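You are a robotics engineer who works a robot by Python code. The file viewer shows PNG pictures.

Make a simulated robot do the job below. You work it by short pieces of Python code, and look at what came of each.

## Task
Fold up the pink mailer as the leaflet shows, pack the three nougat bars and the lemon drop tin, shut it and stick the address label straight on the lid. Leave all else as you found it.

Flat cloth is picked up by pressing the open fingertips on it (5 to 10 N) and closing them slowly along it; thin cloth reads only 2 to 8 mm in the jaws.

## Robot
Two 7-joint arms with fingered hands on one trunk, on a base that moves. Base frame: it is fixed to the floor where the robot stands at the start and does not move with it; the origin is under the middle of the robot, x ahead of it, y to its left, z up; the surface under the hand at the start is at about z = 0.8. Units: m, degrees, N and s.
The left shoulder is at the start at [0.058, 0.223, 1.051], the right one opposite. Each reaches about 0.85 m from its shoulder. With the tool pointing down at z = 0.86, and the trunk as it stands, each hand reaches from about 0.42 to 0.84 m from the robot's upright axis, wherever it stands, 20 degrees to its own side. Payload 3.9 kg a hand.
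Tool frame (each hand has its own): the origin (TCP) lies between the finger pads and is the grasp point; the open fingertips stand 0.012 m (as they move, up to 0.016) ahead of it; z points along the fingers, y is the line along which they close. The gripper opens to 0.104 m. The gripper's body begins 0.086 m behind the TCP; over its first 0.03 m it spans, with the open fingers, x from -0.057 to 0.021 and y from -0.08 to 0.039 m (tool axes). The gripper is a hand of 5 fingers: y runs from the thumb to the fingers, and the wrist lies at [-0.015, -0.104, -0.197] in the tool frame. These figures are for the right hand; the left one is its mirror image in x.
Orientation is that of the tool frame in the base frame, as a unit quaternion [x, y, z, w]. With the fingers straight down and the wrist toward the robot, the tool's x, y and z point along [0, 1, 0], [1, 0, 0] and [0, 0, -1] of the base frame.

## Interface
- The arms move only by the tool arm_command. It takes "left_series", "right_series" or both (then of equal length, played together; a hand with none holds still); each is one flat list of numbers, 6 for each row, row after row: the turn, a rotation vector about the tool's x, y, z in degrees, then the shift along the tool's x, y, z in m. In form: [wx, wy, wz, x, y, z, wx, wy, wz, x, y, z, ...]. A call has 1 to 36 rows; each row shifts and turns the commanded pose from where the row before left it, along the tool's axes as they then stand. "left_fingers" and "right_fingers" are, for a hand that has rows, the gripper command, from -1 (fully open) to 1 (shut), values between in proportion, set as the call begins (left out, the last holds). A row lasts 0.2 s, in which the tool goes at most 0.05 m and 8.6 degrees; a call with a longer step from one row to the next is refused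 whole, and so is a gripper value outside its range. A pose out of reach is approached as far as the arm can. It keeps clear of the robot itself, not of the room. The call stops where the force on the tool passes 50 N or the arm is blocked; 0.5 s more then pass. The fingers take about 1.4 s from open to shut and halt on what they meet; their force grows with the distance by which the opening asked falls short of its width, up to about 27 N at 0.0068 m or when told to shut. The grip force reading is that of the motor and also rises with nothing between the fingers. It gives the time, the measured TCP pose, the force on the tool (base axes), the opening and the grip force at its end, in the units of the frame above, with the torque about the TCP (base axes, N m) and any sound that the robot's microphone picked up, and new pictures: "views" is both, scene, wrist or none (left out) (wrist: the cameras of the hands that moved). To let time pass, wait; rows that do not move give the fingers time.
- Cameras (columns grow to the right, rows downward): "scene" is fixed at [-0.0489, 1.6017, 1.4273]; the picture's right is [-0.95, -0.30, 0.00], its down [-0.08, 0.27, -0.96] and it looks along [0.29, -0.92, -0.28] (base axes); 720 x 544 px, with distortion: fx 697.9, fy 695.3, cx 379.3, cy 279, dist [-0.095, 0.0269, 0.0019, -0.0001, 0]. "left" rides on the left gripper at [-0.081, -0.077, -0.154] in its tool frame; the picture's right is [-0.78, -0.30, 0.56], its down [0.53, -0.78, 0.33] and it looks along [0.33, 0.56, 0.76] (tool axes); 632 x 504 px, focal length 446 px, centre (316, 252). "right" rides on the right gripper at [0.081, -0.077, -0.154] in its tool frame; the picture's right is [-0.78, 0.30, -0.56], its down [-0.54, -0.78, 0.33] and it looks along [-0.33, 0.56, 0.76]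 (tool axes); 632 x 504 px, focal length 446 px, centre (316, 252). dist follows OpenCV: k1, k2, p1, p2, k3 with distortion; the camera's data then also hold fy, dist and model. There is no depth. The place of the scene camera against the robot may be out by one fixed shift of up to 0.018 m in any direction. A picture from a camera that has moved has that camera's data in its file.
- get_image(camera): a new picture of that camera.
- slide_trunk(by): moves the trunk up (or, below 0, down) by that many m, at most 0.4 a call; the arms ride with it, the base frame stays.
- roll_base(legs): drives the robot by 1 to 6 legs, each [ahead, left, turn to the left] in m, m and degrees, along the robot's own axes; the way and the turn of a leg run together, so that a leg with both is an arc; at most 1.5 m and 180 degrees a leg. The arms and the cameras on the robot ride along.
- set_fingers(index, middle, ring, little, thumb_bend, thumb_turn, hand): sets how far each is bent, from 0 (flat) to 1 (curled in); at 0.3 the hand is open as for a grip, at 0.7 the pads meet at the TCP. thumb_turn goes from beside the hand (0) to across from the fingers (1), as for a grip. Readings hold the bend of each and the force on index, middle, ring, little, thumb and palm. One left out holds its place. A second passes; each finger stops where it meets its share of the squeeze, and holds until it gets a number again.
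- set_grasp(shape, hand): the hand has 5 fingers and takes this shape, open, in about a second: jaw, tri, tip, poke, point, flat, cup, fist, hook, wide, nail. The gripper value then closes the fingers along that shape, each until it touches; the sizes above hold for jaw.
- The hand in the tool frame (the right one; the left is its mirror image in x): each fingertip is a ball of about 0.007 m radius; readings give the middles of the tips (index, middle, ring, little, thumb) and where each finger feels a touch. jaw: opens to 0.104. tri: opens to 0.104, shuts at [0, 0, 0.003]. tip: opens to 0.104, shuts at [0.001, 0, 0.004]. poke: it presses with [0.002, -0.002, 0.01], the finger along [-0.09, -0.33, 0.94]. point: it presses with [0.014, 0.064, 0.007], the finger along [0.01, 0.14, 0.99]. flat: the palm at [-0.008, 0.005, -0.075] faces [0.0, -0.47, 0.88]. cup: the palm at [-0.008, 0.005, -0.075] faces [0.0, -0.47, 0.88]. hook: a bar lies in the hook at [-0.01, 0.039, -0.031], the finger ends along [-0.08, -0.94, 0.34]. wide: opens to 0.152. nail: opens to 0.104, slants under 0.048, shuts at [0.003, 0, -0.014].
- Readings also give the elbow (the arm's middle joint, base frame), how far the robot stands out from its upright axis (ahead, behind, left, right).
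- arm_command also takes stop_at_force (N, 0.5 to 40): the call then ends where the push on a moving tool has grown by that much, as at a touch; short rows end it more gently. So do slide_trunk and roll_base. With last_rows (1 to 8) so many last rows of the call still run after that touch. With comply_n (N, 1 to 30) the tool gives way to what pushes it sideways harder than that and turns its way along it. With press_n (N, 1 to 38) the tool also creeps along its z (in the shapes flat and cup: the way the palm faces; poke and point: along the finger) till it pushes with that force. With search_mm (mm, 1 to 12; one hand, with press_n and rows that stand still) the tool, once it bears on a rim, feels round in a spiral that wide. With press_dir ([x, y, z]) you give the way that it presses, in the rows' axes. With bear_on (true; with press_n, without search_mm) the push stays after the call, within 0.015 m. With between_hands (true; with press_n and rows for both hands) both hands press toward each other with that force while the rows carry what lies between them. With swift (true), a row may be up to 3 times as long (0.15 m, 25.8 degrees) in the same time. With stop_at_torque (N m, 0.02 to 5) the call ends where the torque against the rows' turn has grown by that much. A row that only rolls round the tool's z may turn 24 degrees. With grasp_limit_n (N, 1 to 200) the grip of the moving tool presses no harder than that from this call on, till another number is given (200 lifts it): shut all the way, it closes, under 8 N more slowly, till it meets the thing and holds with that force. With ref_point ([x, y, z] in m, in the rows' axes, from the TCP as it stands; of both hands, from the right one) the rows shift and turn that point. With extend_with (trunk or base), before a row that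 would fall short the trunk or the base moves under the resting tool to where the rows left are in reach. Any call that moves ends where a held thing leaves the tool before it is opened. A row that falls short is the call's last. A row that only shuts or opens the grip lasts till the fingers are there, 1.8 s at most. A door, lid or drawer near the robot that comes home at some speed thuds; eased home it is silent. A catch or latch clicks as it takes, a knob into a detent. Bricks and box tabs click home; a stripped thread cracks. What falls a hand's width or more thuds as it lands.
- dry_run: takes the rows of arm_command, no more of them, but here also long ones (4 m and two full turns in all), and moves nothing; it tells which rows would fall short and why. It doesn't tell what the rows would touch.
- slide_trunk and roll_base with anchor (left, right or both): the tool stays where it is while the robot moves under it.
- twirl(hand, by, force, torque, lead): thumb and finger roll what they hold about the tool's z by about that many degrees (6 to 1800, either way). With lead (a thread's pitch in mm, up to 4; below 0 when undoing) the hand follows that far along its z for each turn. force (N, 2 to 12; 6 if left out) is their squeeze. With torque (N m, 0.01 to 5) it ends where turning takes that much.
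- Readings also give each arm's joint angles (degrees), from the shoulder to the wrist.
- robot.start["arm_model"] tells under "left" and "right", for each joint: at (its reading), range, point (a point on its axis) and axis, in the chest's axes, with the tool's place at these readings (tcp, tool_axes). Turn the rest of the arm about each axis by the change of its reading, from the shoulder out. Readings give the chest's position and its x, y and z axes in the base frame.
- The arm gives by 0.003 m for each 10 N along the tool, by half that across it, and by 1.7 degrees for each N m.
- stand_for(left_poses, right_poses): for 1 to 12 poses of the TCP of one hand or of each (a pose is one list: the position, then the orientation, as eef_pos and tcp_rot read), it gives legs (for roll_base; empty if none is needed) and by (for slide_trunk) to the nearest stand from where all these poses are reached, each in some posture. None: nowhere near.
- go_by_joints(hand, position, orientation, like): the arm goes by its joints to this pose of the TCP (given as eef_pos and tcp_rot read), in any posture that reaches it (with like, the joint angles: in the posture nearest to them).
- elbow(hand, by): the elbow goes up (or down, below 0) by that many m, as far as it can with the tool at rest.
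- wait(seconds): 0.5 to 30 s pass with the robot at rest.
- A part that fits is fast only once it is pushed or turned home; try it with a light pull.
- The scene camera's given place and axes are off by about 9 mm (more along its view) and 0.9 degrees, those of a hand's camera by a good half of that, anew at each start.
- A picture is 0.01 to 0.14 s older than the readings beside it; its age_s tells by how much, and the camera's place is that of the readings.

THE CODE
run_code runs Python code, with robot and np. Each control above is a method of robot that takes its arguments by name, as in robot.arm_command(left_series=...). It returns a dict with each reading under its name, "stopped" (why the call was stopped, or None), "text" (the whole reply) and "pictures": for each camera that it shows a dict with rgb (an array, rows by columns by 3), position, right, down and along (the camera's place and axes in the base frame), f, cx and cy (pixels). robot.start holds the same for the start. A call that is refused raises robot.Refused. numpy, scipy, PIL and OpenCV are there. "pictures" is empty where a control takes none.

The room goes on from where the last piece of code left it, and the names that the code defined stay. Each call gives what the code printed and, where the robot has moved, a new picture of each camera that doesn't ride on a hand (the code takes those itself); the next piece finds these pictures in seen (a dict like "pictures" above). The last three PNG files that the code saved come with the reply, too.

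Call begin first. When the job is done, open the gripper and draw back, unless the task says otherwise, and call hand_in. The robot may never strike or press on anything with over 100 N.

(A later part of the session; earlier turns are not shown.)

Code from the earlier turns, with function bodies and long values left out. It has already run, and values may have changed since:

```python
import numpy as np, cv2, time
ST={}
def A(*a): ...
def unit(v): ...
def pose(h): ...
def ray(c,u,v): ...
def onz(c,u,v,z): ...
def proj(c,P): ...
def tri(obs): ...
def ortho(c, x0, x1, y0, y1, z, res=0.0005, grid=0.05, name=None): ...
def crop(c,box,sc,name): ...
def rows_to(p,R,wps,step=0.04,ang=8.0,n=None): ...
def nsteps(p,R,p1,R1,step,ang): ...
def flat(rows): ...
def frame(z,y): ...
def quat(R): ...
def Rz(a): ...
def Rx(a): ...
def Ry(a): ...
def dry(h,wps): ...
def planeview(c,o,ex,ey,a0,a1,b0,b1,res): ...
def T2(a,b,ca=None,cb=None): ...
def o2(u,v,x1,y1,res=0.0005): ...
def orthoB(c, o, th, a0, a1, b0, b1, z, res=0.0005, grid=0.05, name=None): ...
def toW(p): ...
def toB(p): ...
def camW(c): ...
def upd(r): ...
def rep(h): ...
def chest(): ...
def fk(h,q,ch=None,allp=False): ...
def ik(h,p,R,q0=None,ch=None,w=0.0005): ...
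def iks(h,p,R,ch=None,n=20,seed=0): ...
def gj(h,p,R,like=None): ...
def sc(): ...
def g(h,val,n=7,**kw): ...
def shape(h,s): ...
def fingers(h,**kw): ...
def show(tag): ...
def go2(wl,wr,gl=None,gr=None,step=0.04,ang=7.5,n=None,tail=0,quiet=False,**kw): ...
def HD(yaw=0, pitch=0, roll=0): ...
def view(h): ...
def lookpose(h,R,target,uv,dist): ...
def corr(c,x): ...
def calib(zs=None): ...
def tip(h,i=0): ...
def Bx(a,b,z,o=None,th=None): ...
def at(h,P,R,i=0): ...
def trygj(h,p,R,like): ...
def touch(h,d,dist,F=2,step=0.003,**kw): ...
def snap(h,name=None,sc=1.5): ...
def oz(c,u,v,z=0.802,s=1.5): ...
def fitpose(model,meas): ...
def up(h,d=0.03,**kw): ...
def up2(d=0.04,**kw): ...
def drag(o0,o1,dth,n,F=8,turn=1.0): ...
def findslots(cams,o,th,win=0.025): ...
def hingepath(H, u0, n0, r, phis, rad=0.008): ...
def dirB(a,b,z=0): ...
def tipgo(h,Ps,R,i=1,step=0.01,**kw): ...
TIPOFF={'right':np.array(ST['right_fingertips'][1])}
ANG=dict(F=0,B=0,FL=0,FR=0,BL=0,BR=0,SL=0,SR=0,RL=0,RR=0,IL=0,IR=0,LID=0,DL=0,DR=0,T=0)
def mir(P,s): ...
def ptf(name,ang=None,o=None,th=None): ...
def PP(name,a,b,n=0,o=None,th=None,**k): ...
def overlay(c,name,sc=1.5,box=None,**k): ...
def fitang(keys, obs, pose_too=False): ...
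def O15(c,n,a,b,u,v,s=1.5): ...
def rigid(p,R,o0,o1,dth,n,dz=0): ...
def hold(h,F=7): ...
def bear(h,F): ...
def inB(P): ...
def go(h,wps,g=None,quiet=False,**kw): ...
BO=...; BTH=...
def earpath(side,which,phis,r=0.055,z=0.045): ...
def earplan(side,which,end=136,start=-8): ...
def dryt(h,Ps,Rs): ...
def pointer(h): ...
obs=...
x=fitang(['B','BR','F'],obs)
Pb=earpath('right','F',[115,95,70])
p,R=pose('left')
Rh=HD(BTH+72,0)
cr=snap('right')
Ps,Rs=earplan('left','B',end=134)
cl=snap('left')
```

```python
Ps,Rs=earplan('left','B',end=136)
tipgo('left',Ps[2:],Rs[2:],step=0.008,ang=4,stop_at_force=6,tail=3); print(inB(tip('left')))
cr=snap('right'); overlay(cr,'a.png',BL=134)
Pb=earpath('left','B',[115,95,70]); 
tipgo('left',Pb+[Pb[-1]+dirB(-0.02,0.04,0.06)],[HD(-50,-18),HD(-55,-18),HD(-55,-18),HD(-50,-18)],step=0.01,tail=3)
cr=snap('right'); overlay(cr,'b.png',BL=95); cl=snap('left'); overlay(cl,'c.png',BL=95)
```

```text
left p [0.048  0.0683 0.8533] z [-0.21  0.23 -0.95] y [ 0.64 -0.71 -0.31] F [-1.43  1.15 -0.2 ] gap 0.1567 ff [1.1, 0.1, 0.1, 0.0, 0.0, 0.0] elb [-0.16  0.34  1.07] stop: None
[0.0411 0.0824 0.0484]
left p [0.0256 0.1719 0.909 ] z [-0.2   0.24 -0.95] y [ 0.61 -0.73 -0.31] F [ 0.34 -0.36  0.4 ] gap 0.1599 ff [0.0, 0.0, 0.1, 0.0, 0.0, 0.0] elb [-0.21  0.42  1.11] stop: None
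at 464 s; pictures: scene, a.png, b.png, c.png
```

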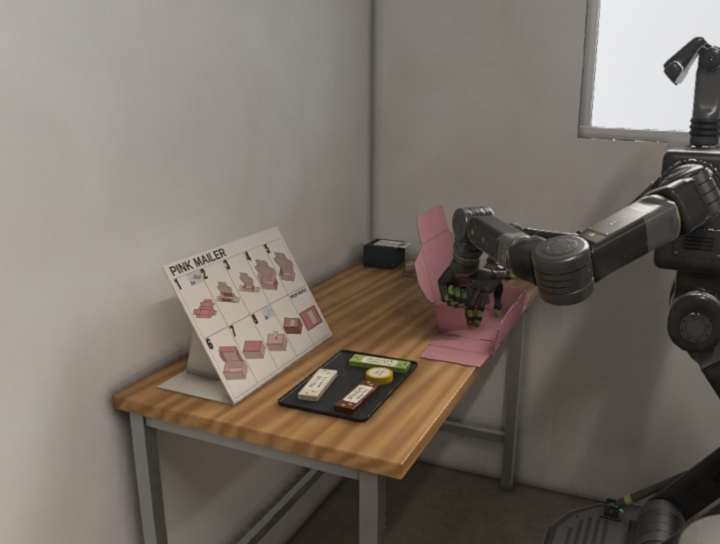

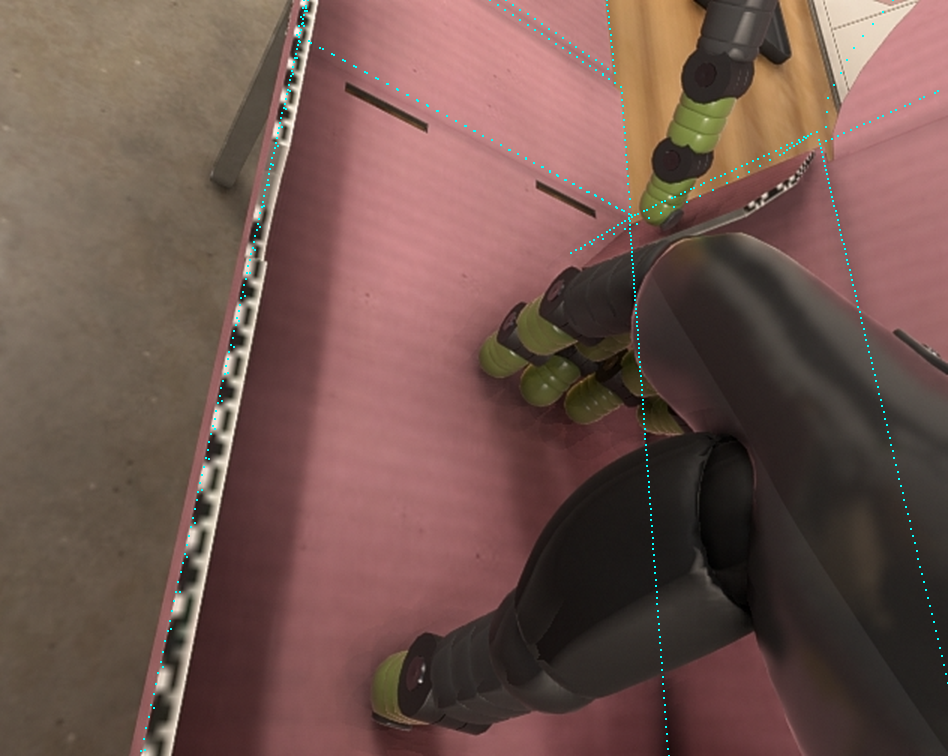

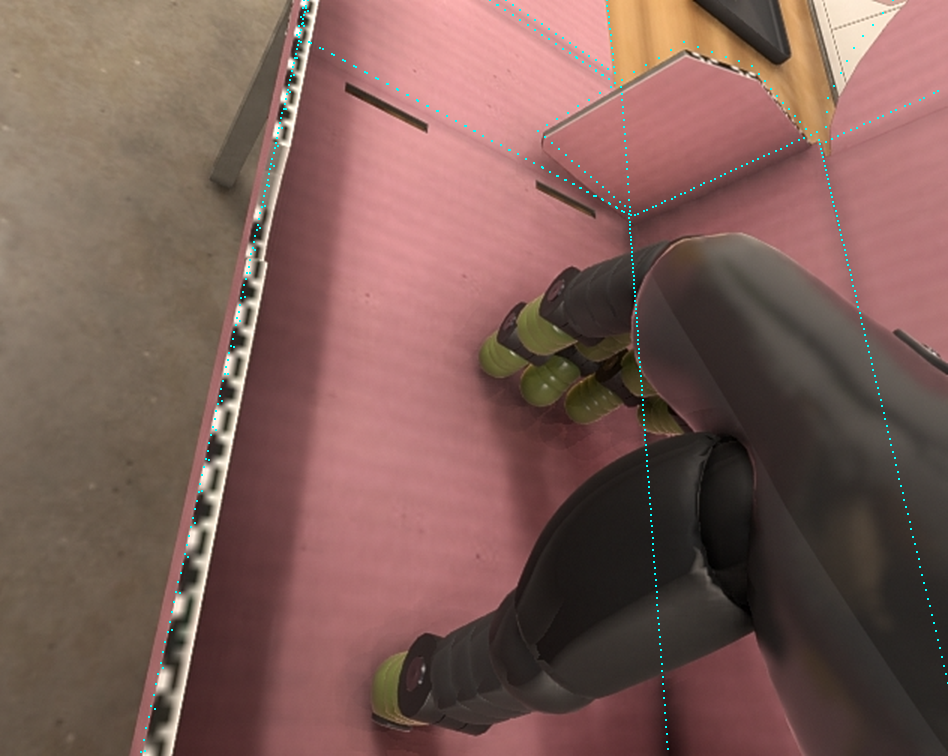

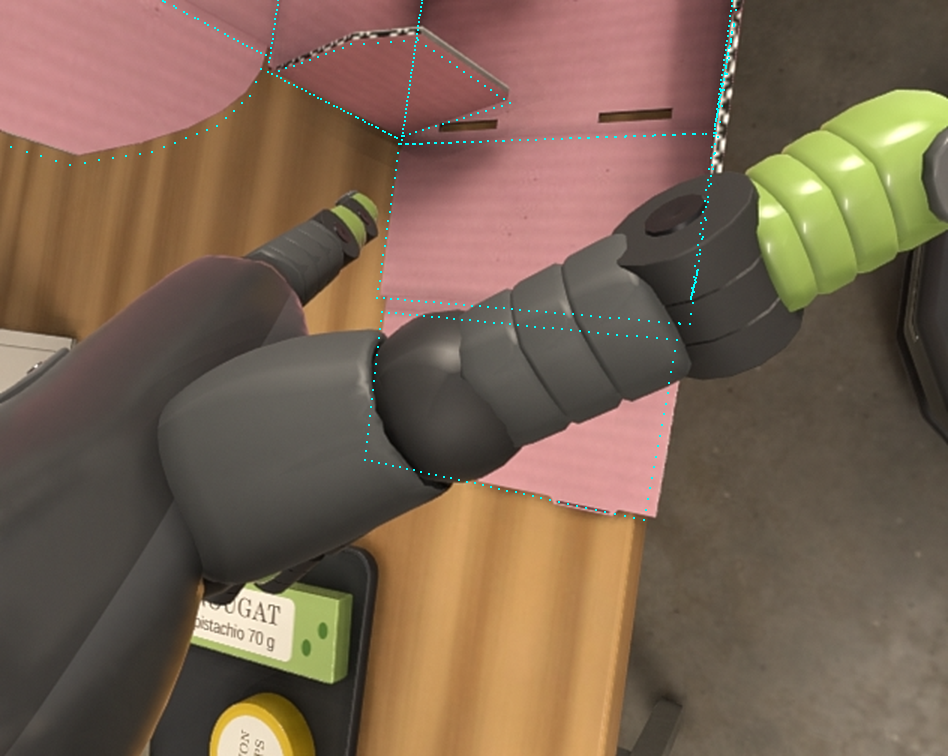

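```python
ANG['BL']=98; ANG['B']=74.5
Ps,Rs=earplan('left','F',end=136); print(dryt('left',Ps,Rs))
tipgo('left',Ps[:2],Rs[:2],step=0.03)
tipgo('left',Ps[2:],Rs[2:],step=0.008,ang=4,stop_at_force=6,tail=3); print(inB(tip('left')))
cr=snap('right'); overlay(cr,'a.png',FL=134)
Pb=earpath('left','F',[115,95,70]); 
tipgo('left',Pb+[Pb[-1]+dirB(-0.0,0.04,0.07)],[HD(-72,-18),HD(-68,-18),HD(-62,-18),HD(-55,-18)],step=0.01,tail=3)
cr=snap('right'); overlay(cr,'b.png',FL=95); cl=snap('left'); overlay(cl,'c.png',FL=95)
```

```text
every row is in reach
left p [-0.0883  0.2121  0.8508] z [-0.17  0.25 -0.95] y [ 0.54 -0.78 -0.31] F [ 0.39 -0.76  0.3 ] gap 0.16 ff [0.0, 0.1, 0.0, 0.1, 0.0, 0.0] elb [-0.3   0.47  1.12] stop: None
left p [0.0125 0.0878 0.8493] z [-0.08  0.3  -0.95] y [ 0.25 -0.92 -0.31] F [-0.17  0.59  0.3 ] gap 0.157 ff [1.0, 0.0, 0.1, 0.0, 0.0, 0.0] elb [-0.18  0.36  1.07] stop: None
[-0.0367  0.0872  0.0428]
left p [-0.021   0.1754  0.922 ] z [-0.18  0.25 -0.95] y [ 0.54 -0.78 -0.31] F [-0.57  0.64  0.2 ] gap 0.1583 ff [0.0, 0.1, 0.0, 0.1, 0.0, 0.0] elb [-0.23  0.44  1.12] stop: None
at 479 s; pictures: scene, a.png, b.png, c.png
```

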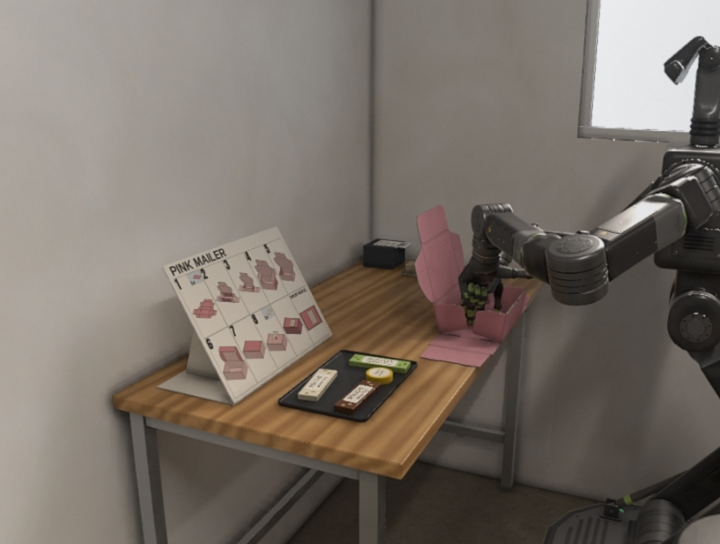

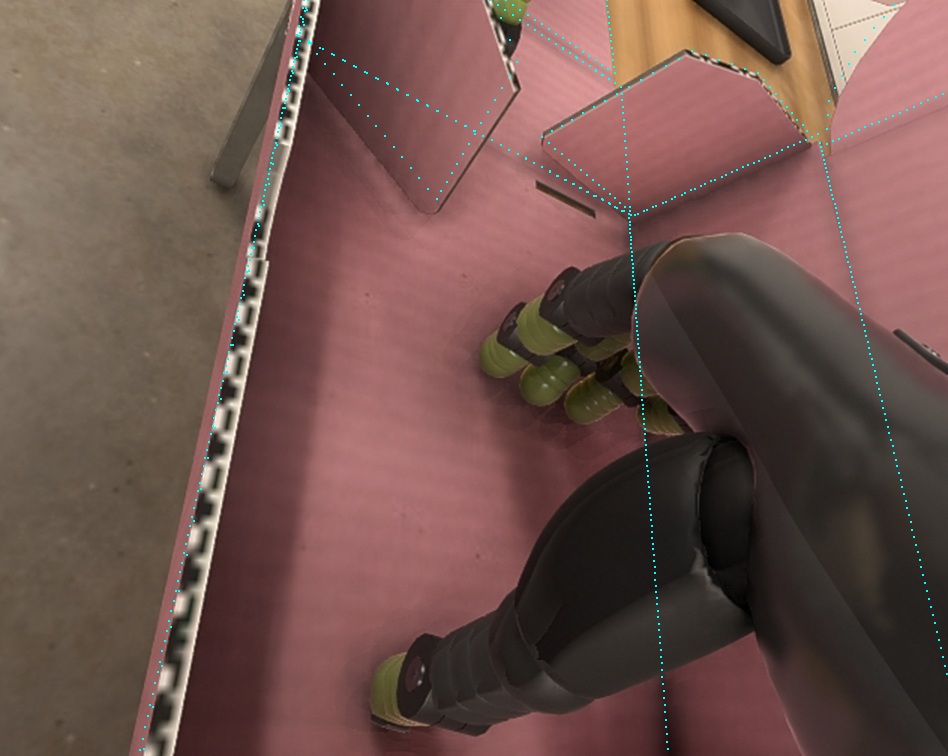

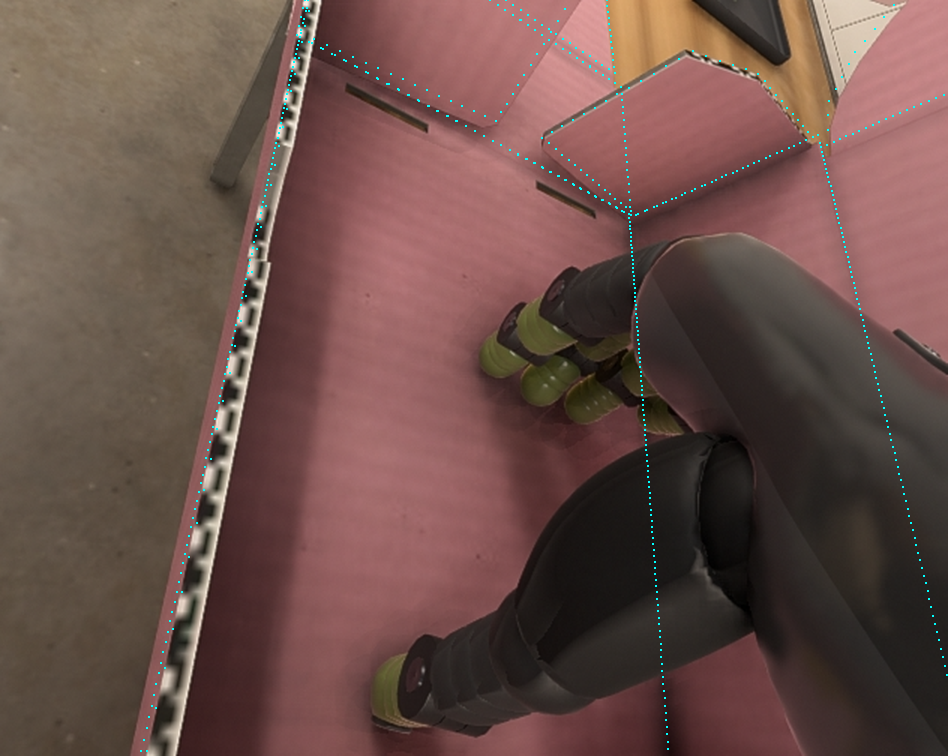

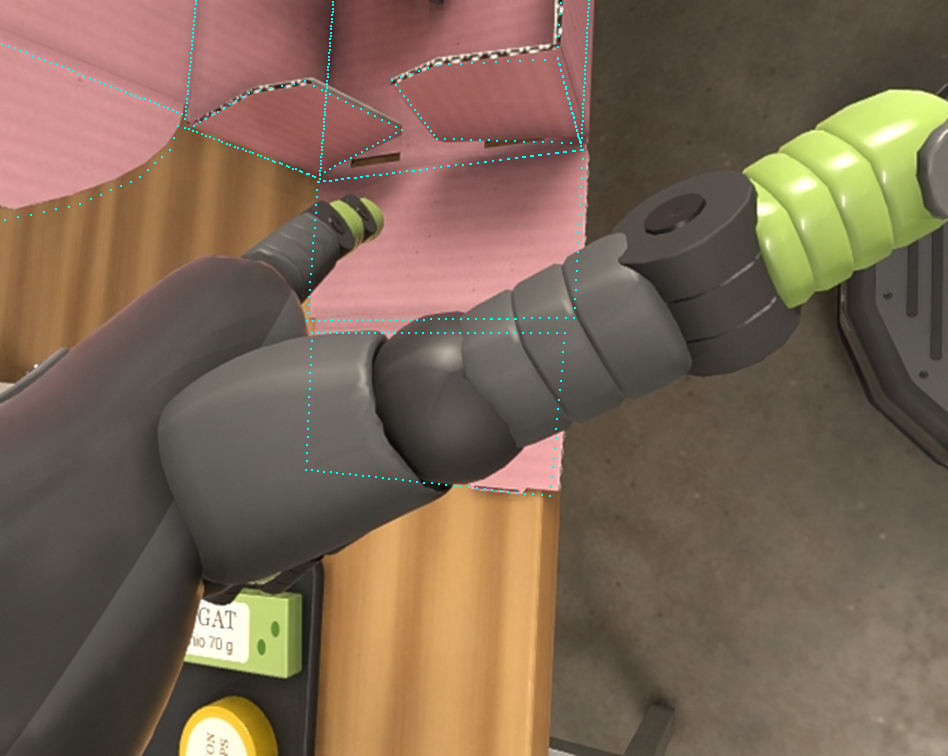

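```python
ANG['F']=83; ANG['FL']=95
print(oz(cl,546,520,0.8),oz(cl,532,700,0.8),oz(cl,561,520,0.79),oz(cl,560,490,0.801))
go('left',(A(-0.12,0.2,0.95),HD(-25,15)),quiet=True)
shape('left','flat'); g('left',-1,6); TIPOFF['left']=np.array(ST['left_fingertips'][1]); print(ST['left_fingertips'])
Rf=HD(-15,26)
Pn=Bx(-0.074,0.192,0.775); print(Pn)
HL=Bx(-0.005,0.122,0.801)
Ps=[Pn+A(-0.08,0.02,0.06),Pn+A(-0.08,0.02,0.0),Pn,Pn+A(0,0,0.042),Bx(-0.05,0.2,0.822),Bx(-0.02,0.195,0.826)]+hingepath(HL,dirB(0,1),A(0,0,1),0.062,[40,55,70,80,89],rad=0.0085)
Rs=[Rf]*4+[HD(-35,26),HD(-55,26),HD(-65,25)]+[HD(-70,25)]*4
print(dryt('left',Ps,Rs))
tipgo('left',Ps[:2],Rs[:2],step=0.03)
tipgo('left',Ps[2:3],Rs[2:3],step=0.01,stop_at_force=3,tail=1); print([tip('left',i) for i in range(3)])
cl=snap('left','a.png')
```

```text
[-0.0057  0.1941  0.8   ] [-0.0036  0.2748  0.8   ] [-0.0097  0.1947  0.79  ] [-0.012   0.1798  0.801 ]
[[-0.0117, 0.0957, -0.0237], [0.011, 0.1062, -0.0193], [0.0332, 0.0985, -0.0239], [0.0552, 0.075, -0.0366], [-0.0395, 0.0556, -0.0479]]
[-0.0115  0.092   0.775 ]
left hand would fall short: row 1 (row 1: joint 4 at its end (1 is at the shoulder); short by 0.192 m and 23.0 degrees; another posture of the arm reaches the last pose; with extend_with the robot looks for a place from which the rows are in reach)
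left p [-0.0991  0.1911  0.9336] z [ 0.15 -0.06 -0.99] y [ 0.85 -0.5   0.16] F [-0.06 -0.41  0.  ] gap 0.0 ff [0.1, 0.0, 0.0, 0.1, 0.1, 0.0] elb [-0.38  0.5   1.2 ] stop: None
   >> left hand out of reach, approached as far as the arm can: row 1 (row 1: joint 4 at its end (1 is at the shoulder); short by 0.019 m and 2.0 degrees)
left p [-0.0993  0.1158  0.7464] z [ 0.39 -0.12 -0.91] y [ 0.87 -0.27  0.41] F [-0.02  1.1   0.9 ] gap 0.0 ff [0.0, 1.3, 0.6, 0.0, 0.0, 0.0] elb [-0.38  0.43  1.02] stop: stopped in row 22 (left hand): the force on the tool changed by as much as was asked; the commanded pose now lies on the row's line, as far along as the tool got
[array([-0.0289,  0.0816,  0.8074]), array([-0.0109,  0.0997,  0.809 ]), array([-0.0144,  0.1232,  0.8091])]
at 493 s; pictures: scene, a.png
```

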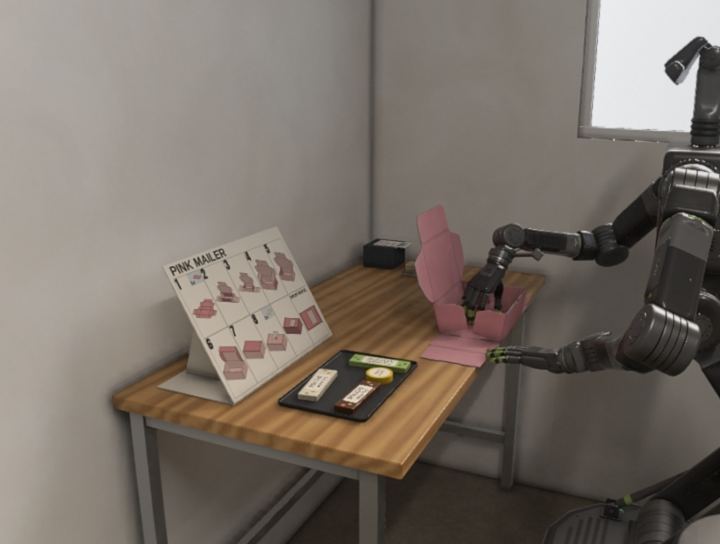

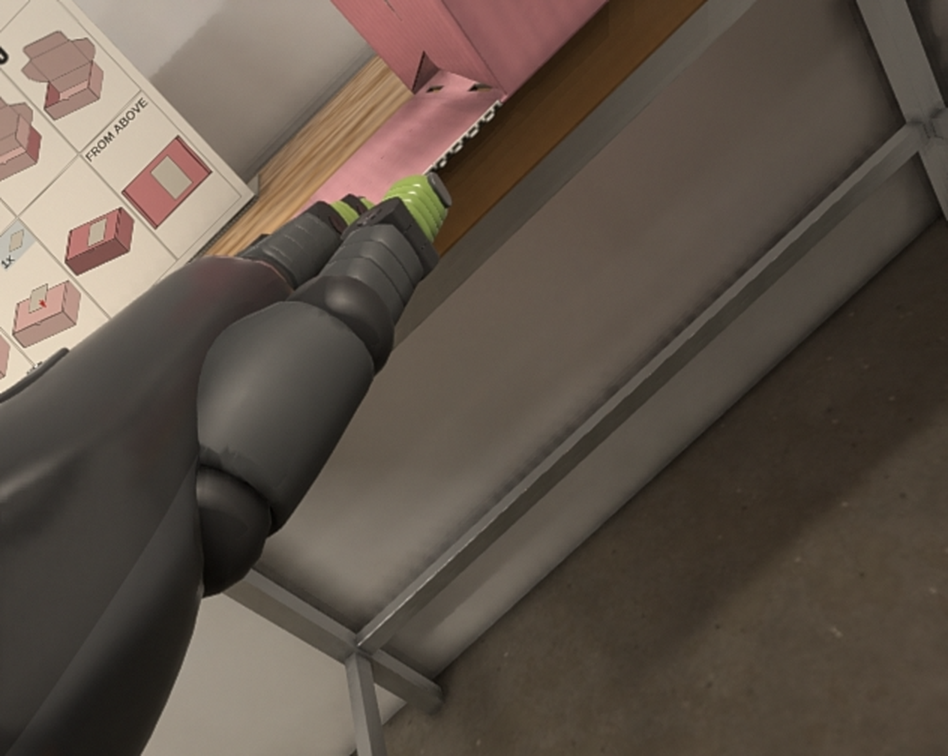

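```python
p,R=pose('left')
go('left',[(p+A(0,0,0.03),R),(p+A(0.03,0.08,0.10),HD(-45,20))],step=0.02)
p,R=pose('right')
go('right',[(p+A(0,0,0.12),R)],step=0.03,quiet=True)
Rg=HD(BTH+3,-3); pg=PP('F',-0.128,-0.035)+A(0.003,0,0)
wp=[(pg+A(0,0,0.075),Rg),(pg,Rg)]
t=dry('right',wp).split('\n')[0]; print(t); assert t.startswith('every')
go('right',wp[:1],g=0.1,tail=2,quiet=True)
go('right',wp[1:],step=0.02,stop_at_force=4)
g('right',1,8,grasp_limit_n=14); rep('right')
p,R=pose('right')
go('right',(p+A(-0.02,0,0.0),R),step=0.005,tail=1)
g('right',0.0,5)
up('right',0.10,quiet=True)
go('right',(Bx(-0.06,-0.07,0.98),HD(50,0)),quiet=True)
cr=snap('right');cl=snap('left')
r_=findslots([cl,cr],BO+A(-0.02,0),BTH)
if r_: BO,BTH=r_
overlay(cr,'a.png')
```

```text
left p [-0.0694  0.1981  0.8445] z [ 0.24 -0.24 -0.94] y [ 0.67 -0.66  0.34] F [ 0.01 -0.1  -0.3 ] gap 0.0 ff [0.0, 0.0, 0.0, 0.0, 0.1, 0.0] elb [-0.36  0.5   1.17] stop: None
every row is in reach
right p [-0.0168 -0.1355  0.8508] z [-0.05 -0.01 -1.  ] y [ 1.    0.05 -0.05] F [ 0.37 -0.66  1.  ] gap 0.0465 ff [0.1, 0.0, 0.0, 0.0, 0.0, 0.0] elb [-0.26 -0.4   0.94] stop: None
right p [-0.0167 -0.1354  0.851 ] z [-0.05 -0.01 -1.  ] y [ 1.    0.05 -0.05] F [ 0.39 -0.76  0.7 ] gap 0.0 ff [11.1, 0.5, 2.0, 0.1, 13.0, 0.1] elb [-0.26 -0.39  0.94] stop: None
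right p [-0.0368 -0.1347  0.8531] z [-0.05 -0.01 -1.  ] y [ 1.    0.05 -0.05] F [ 0.53 -0.24 -0.6 ] gap 0.0 ff [9.7, 0.9, 1.8, 0.0, 12.2, 0.1] elb [-0.27 -0.4   0.94] stop: None
3 slots
fit [ 0.0395 -0.1068] -1.93 res 0.0012
at 513 s; pictures: scene, a.png
```

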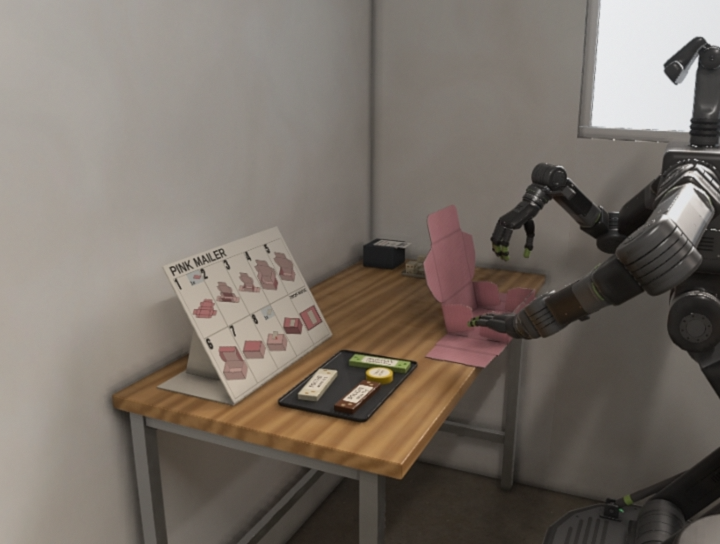

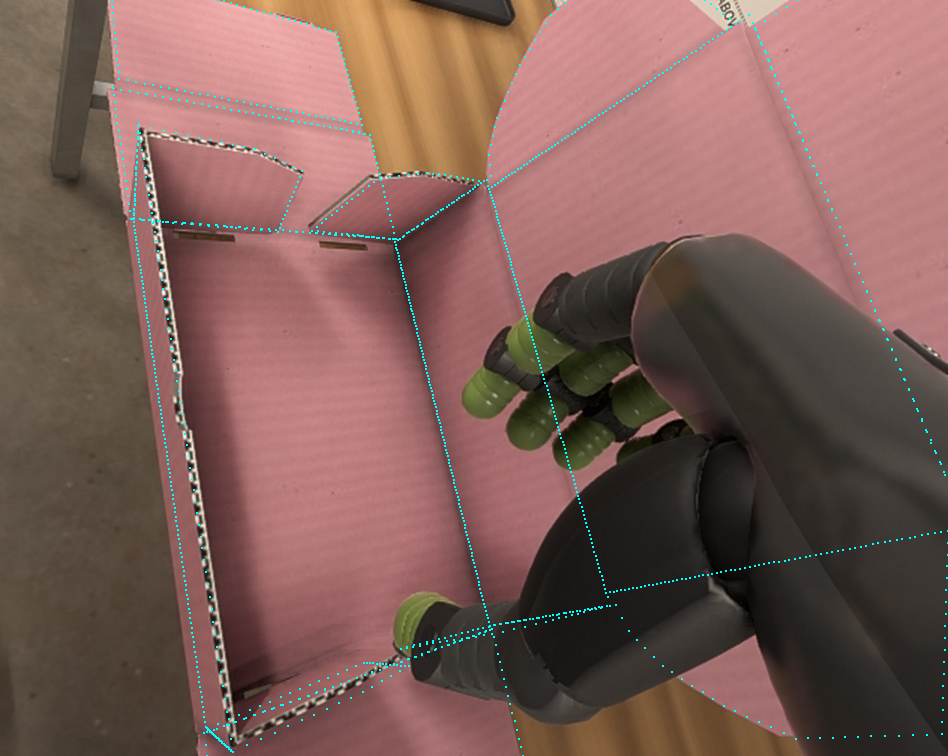

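```python
def must(t):
    t=t.split('\n')[0]
    if not t.startswith('every'): raise RuntimeError(t)
Rh=HD(BTH+75,0)
go('right',[(Bx(0.0,-0.02,0.95),Rh),(Bx(0.0,-0.02,0.828),Rh)],g=-0.7,step=0.025,tail=1,quiet=True)
hold('right',12); print([inB(tip('right',i)) for i in range(5)])
Rn=HD(-88,20)
Ps=[Bx(0.06,0.28,0.97),Bx(0.165,0.24,0.97),Bx(0.165,0.152,0.97),Bx(0.104,0.152,0.97)]
Rs=[HD(-65,20),Rn,Rn,Rn]
must(dryt('left',Ps,Rs))
tipgo('left',Ps[:3],Rs[:3],step=0.03,tail=1); print([inB(tip('left',i)) for i in (0,1,4)])
tipgo('left',Ps[3:],Rs[3:],step=0.006,tail=2,stop_at_force=4)
cr=snap('right'); overlay(cr,'a.png',B=87)
tipgo('left',[Bx(0.135,0.152,0.97),Bx(0.135,0.24,0.97)],Rn,step=0.01,tail=2)
cr=snap('right'); overlay(cr,'b.png',B=85)
```

```text
STOP right stopped in row 6 (right hand): the force on the tool changed by as much as was asked; the commanded pose now lies on the row's line, as far along as the tool got
right p [ 0.0403 -0.1252  0.8143] z [ 0.01  0.01 -1.  ] y [0.29 0.96 0.02] F [-1.95 -2.43 11.3 ] gap 0.0867 ff [0.1, 9.4, 0.0, 0.0, 1.9, 0.0] elb [-0.22 -0.41  0.97] stop: None
[array([0.0091, 0.0325, 0.01  ]), array([0.0265, 0.028 , 0.0106]), array([0.0424, 0.0241, 0.0124]), array([0.0548, 0.0175, 0.0299]), array([-0.0125, -0.0697,  0.0105])]
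Traceback (most recent call last):
  File "code81", line 11, in <module>
    must(dryt('left',Ps,Rs))
    ~~~~^^^^^^^^^^^^^^^^^^^^
  File "code81", line 4, in must
    if not t.startswith('every'): raise RuntimeError(t)
                                  ^^^^^^^^^^^^^^^^^^^^^
RuntimeError: left hand would fall short: row 2, 3 (row 2: the arm is stretched; short by 0.025 m and 4.0 degrees; another posture of the arm reaches the last pose; with extend_with the robot looks for a place from which the rows are in reach)
at 519 s; pictures: scene
```

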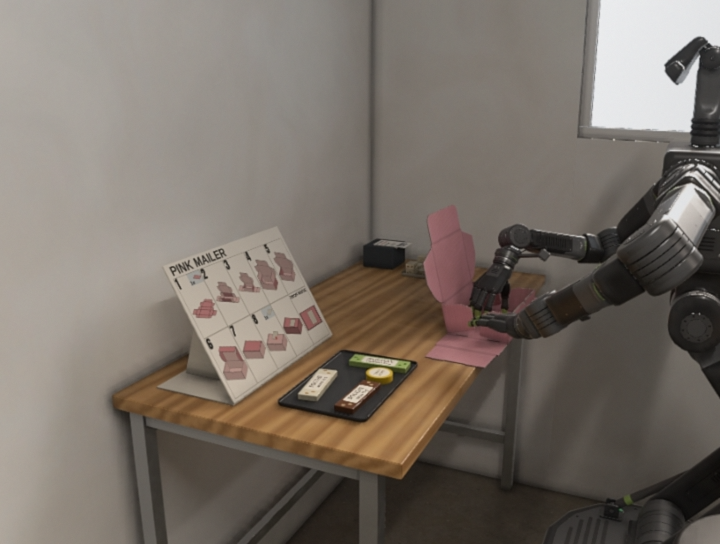

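```python
Rn=HD(-74,20)
Ps=[Bx(0.06,0.28,0.96),Bx(0.158,0.23,0.96),Bx(0.158,0.152,0.96),Bx(0.108,0.152,0.96)]
Rs=[HD(-60,20),Rn,Rn,Rn]
must(dryt('left',Ps,Rs))
tipgo('left',Ps[:3],Rs[:3],step=0.03,tail=1); print([inB(tip('left',i)) for i in (0,1,4)])
tipgo('left',Ps[3:],Rs[3:],step=0.006,tail=2,stop_at_force=4)
cr=snap('right'); overlay(cr,'a.png',B=87)
tipgo('left',[Bx(0.138,0.152,0.96),Bx(0.138,0.23,0.96)],Rn,step=0.01,tail=2)
cr=snap('right'); overlay(cr,'b.png',B=85)
```

```text
left p [0.168  0.1274 0.9052] z [ 0.1  -0.33 -0.94] y [ 0.26 -0.9   0.34] F [0.25 0.43 0.3 ] gap 0.0 ff [0.0, 0.1, 0.1, 0.1, 0.0, 0.0] elb [-0.13  0.35  1.18] stop: None
[array([0.1349, 0.1571, 0.1594]), array([0.1592, 0.1527, 0.1583]), array([0.0942, 0.1921, 0.1683])]
left p [0.1129 0.1278 0.9055] z [ 0.09 -0.33 -0.94] y [ 0.26 -0.9   0.34] F [-0.32  0.17 -0.7 ] gap 0.096 ff [0.8, 0.0, 0.0, 0.0, 0.0, 0.0] elb [-0.16  0.39  1.2 ] stop: None
left p [0.1485 0.2054 0.9063] z [ 0.09 -0.33 -0.94] y [ 0.25 -0.9   0.34] F [0.06 0.41 0.3 ] gap 0.096 ff [0.0, 0.0, 0.0, 0.0, 0.0, 0.1] elb [-0.15  0.39  1.19] stop: None
at 530 s; pictures: scene, a.png, b.png
```

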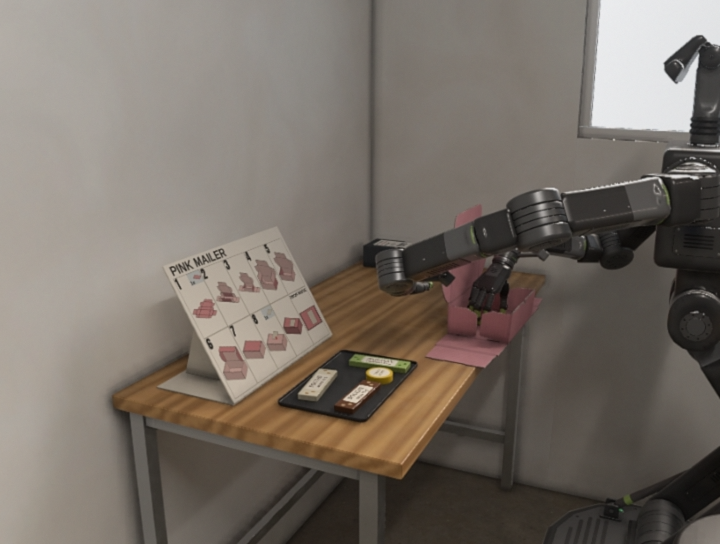

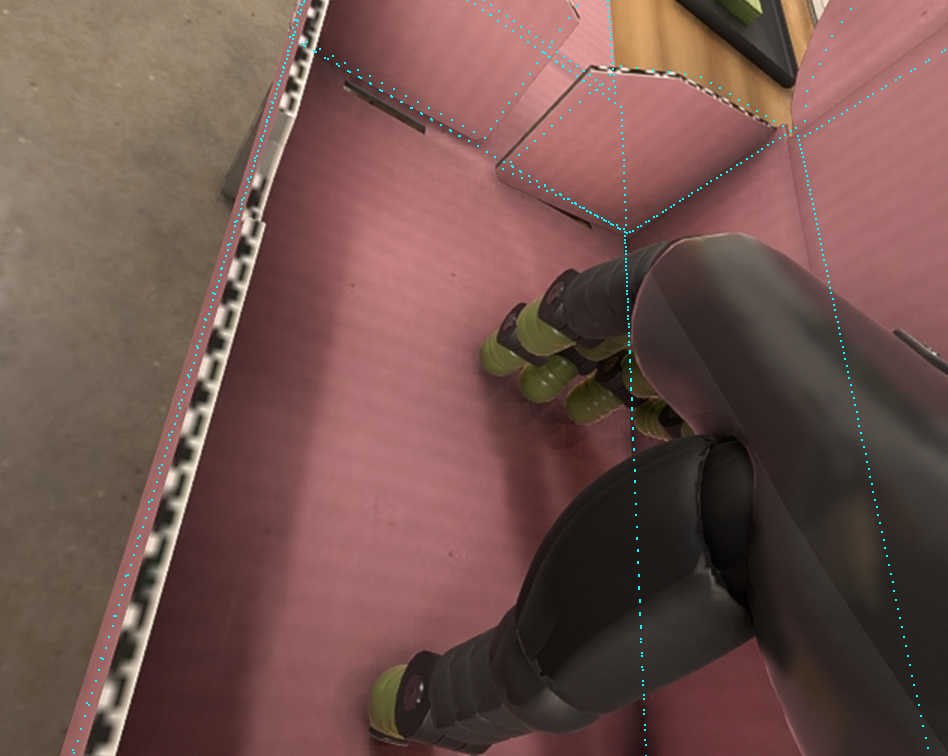

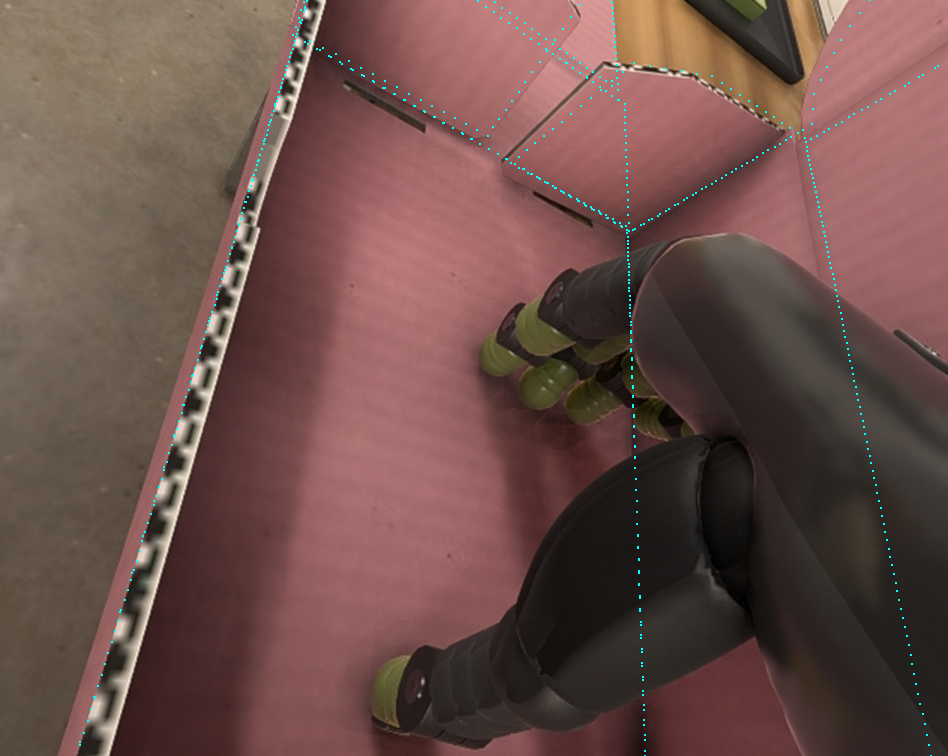

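```python
ANG['B']=86
Rf=HD(-25,26)
Pn=Bx(-0.064,0.19,0.772); print(Pn)
HL=Bx(-0.01,0.122,0.801)
Ps=[Bx(0.0,0.24,0.90),Bx(-0.11,0.21,0.835),Bx(-0.11,0.20,0.772),Pn,Pn+A(0,0,0.046),Bx(-0.04,0.2,0.823),Bx(-0.02,0.195,0.827)]+hingepath(HL,dirB(0,1),A(0,0,1),0.062,[40,55,70,80,89],rad=0.0085)
Rs=[HD(-55,24),HD(-35,26)]+[Rf]*3+[HD(-45,26),HD(-60,26),HD(-68,25)]+[HD(-72,25)]*4
must(dryt('left',Ps,Rs))
tipgo('left',Ps[:3],Rs[:3],step=0.03)
tipgo('left',Ps[3:4],Rs[3:4],step=0.01,stop_at_force=3,tail=1); print([tip('left',i) for i in range(3)])
assert not ST['stopped']
tipgo('left',Ps[4:7],Rs[4:7],step=0.006,ang=4,stop_at_force=6,tail=1); print([inB(tip('left',i)) for i in range(3)])
cr=snap('right'); overlay(cr,'a.png',SL=25)
cl=snap('left','b.png')
```

```text
[-0.0181  0.0853  0.772 ]
left p [-0.1439  0.1223  0.7091] z [ 0.4  -0.18 -0.9 ] y [ 0.82 -0.38  0.44] F [ 0.09 -0.8  -0.2 ] gap 0.096 ff [0.0, 0.0, 0.1, 0.1, 0.0, 0.2] elb [-0.55  0.32  0.97] stop: None
left p [-0.1019  0.1132  0.7058] z [ 0.4  -0.19 -0.9 ] y [ 0.81 -0.38  0.44] F [ 0.04 -0.4   0.7 ] gap 0.096 ff [0.0, 0.0, 0.1, 0.0, 0.0, 0.0] elb [-0.52  0.32  0.95] stop: None
[array([-0.0391,  0.0705,  0.7705]), array([-0.0185,  0.0851,  0.7692]), array([-0.0194,  0.109 ,  0.769 ])]
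left p [-0.0277  0.1597  0.7637] z [ 0.22 -0.38 -0.9 ] y [ 0.45 -0.78  0.44] F [-0.88  0.71 -1.5 ] gap 0.0001 ff [0.0, 1.5, 0.0, 0.1, 0.0, 0.0] elb [-0.27  0.46  1.11] stop: None
[array([-0.0468,  0.1946,  0.0213]), array([-0.0222,  0.1958,  0.0277]), array([-0.0092,  0.2157,  0.0259])]
at 543 s; pictures: scene, a.png, b.png
```

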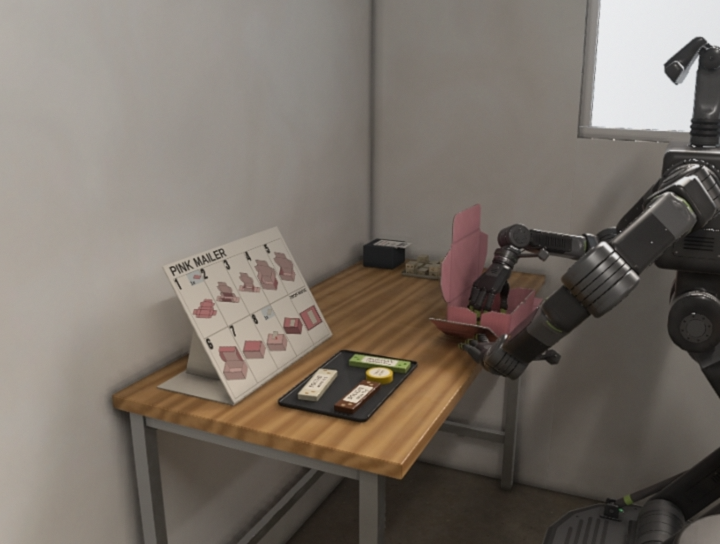

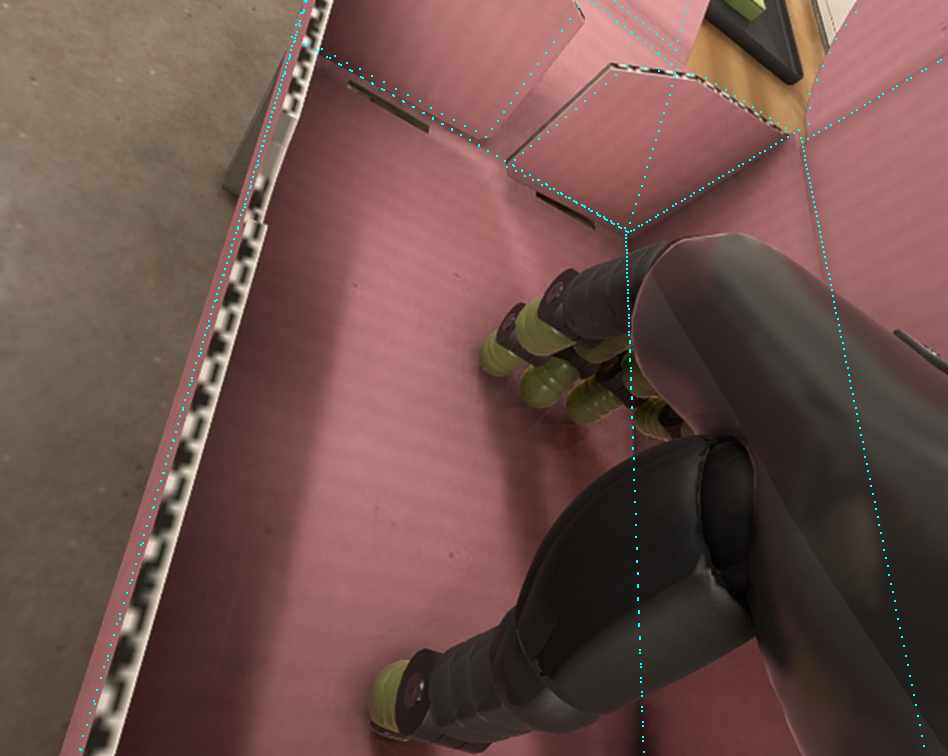

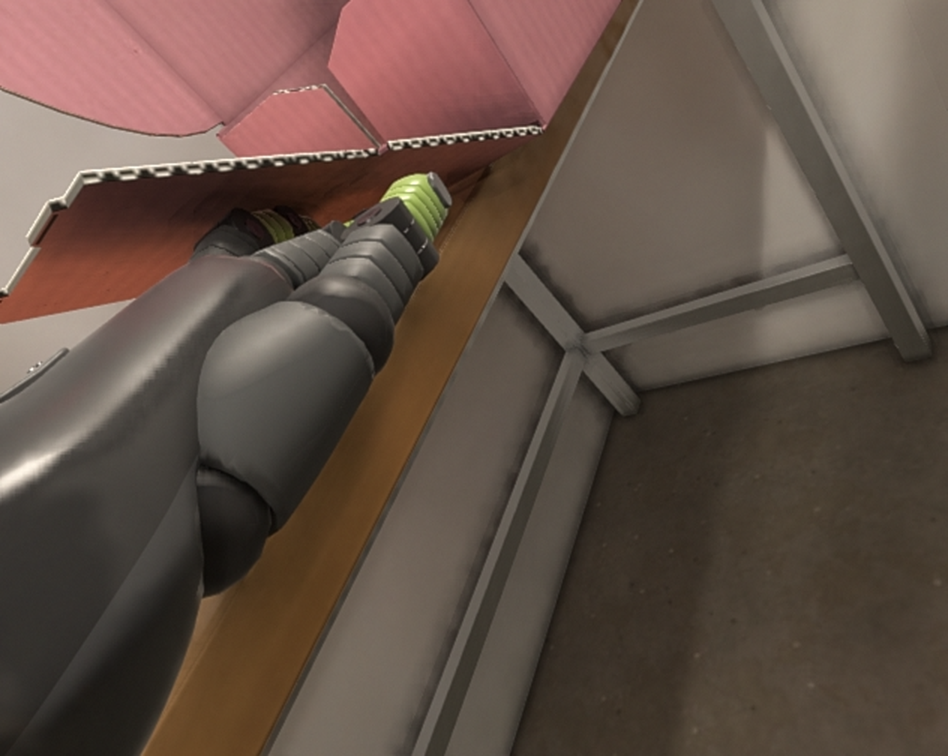

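```python
overlay(cl,'a.png',SL=26)
S=sc(); crop(S,(400,190,580,380),5,'b.png')
```

```text
at 543 s; pictures: a.png, b.png
```

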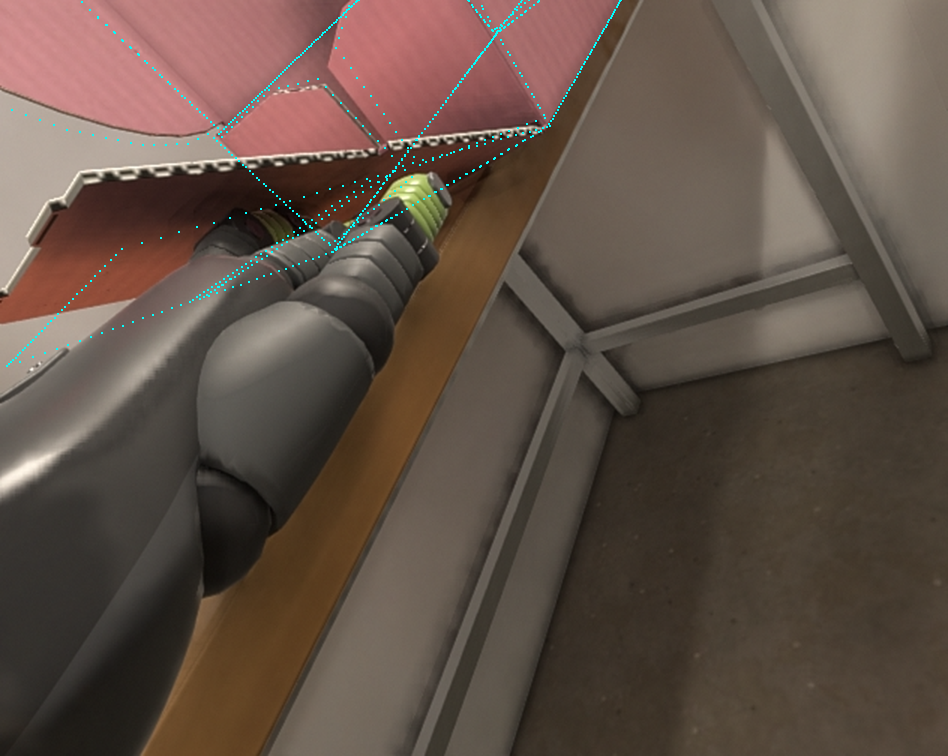

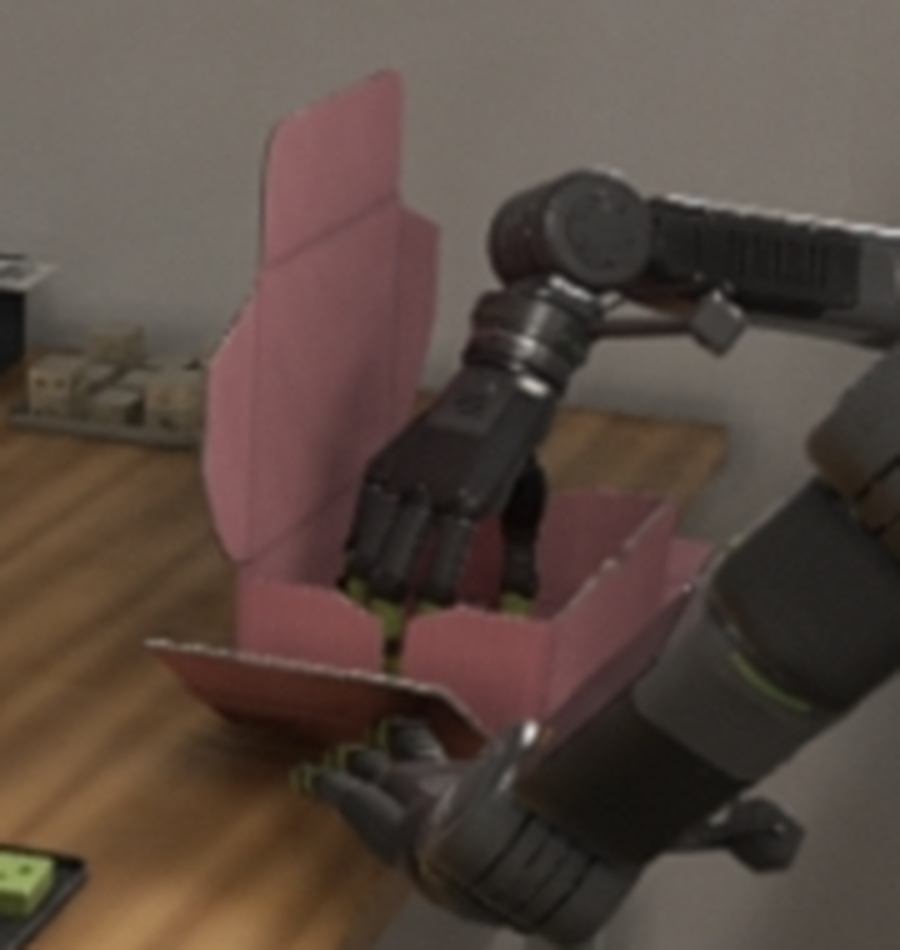

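```python
tipgo('left',Ps[7:],Rs[7:],step=0.006,ang=4,stop_at_force=7,tail=3); print([inB(tip('left',i)) for i in range(3)],ST['right_ft_force'])
cr=snap('right'); overlay(cr,'a.png',SL=88)
cl=snap('left'); overlay(cl,'b.png',SL=88)
S=sc(); crop(S,(400,190,580,380),5,'c.png')
```

```text
left p [-0.0033  0.1059  0.8005] z [ 0.13 -0.41 -0.9 ] y [ 0.28 -0.86  0.43] F [-0.5   1.76  0.6 ] gap 0.0001 ff [0.0, 2.1, 0.0, 0.0, 0.0, 0.0] elb [-0.21  0.43  1.14] stop: None
[array([-0.0351,  0.1369,  0.0578]), array([-0.0086,  0.1326,  0.0663]), array([0.0061, 0.1498, 0.0621])] [ 0.17 -0.59 12.2 ]
at 547 s; pictures: scene, a.png, b.png, c.png
```

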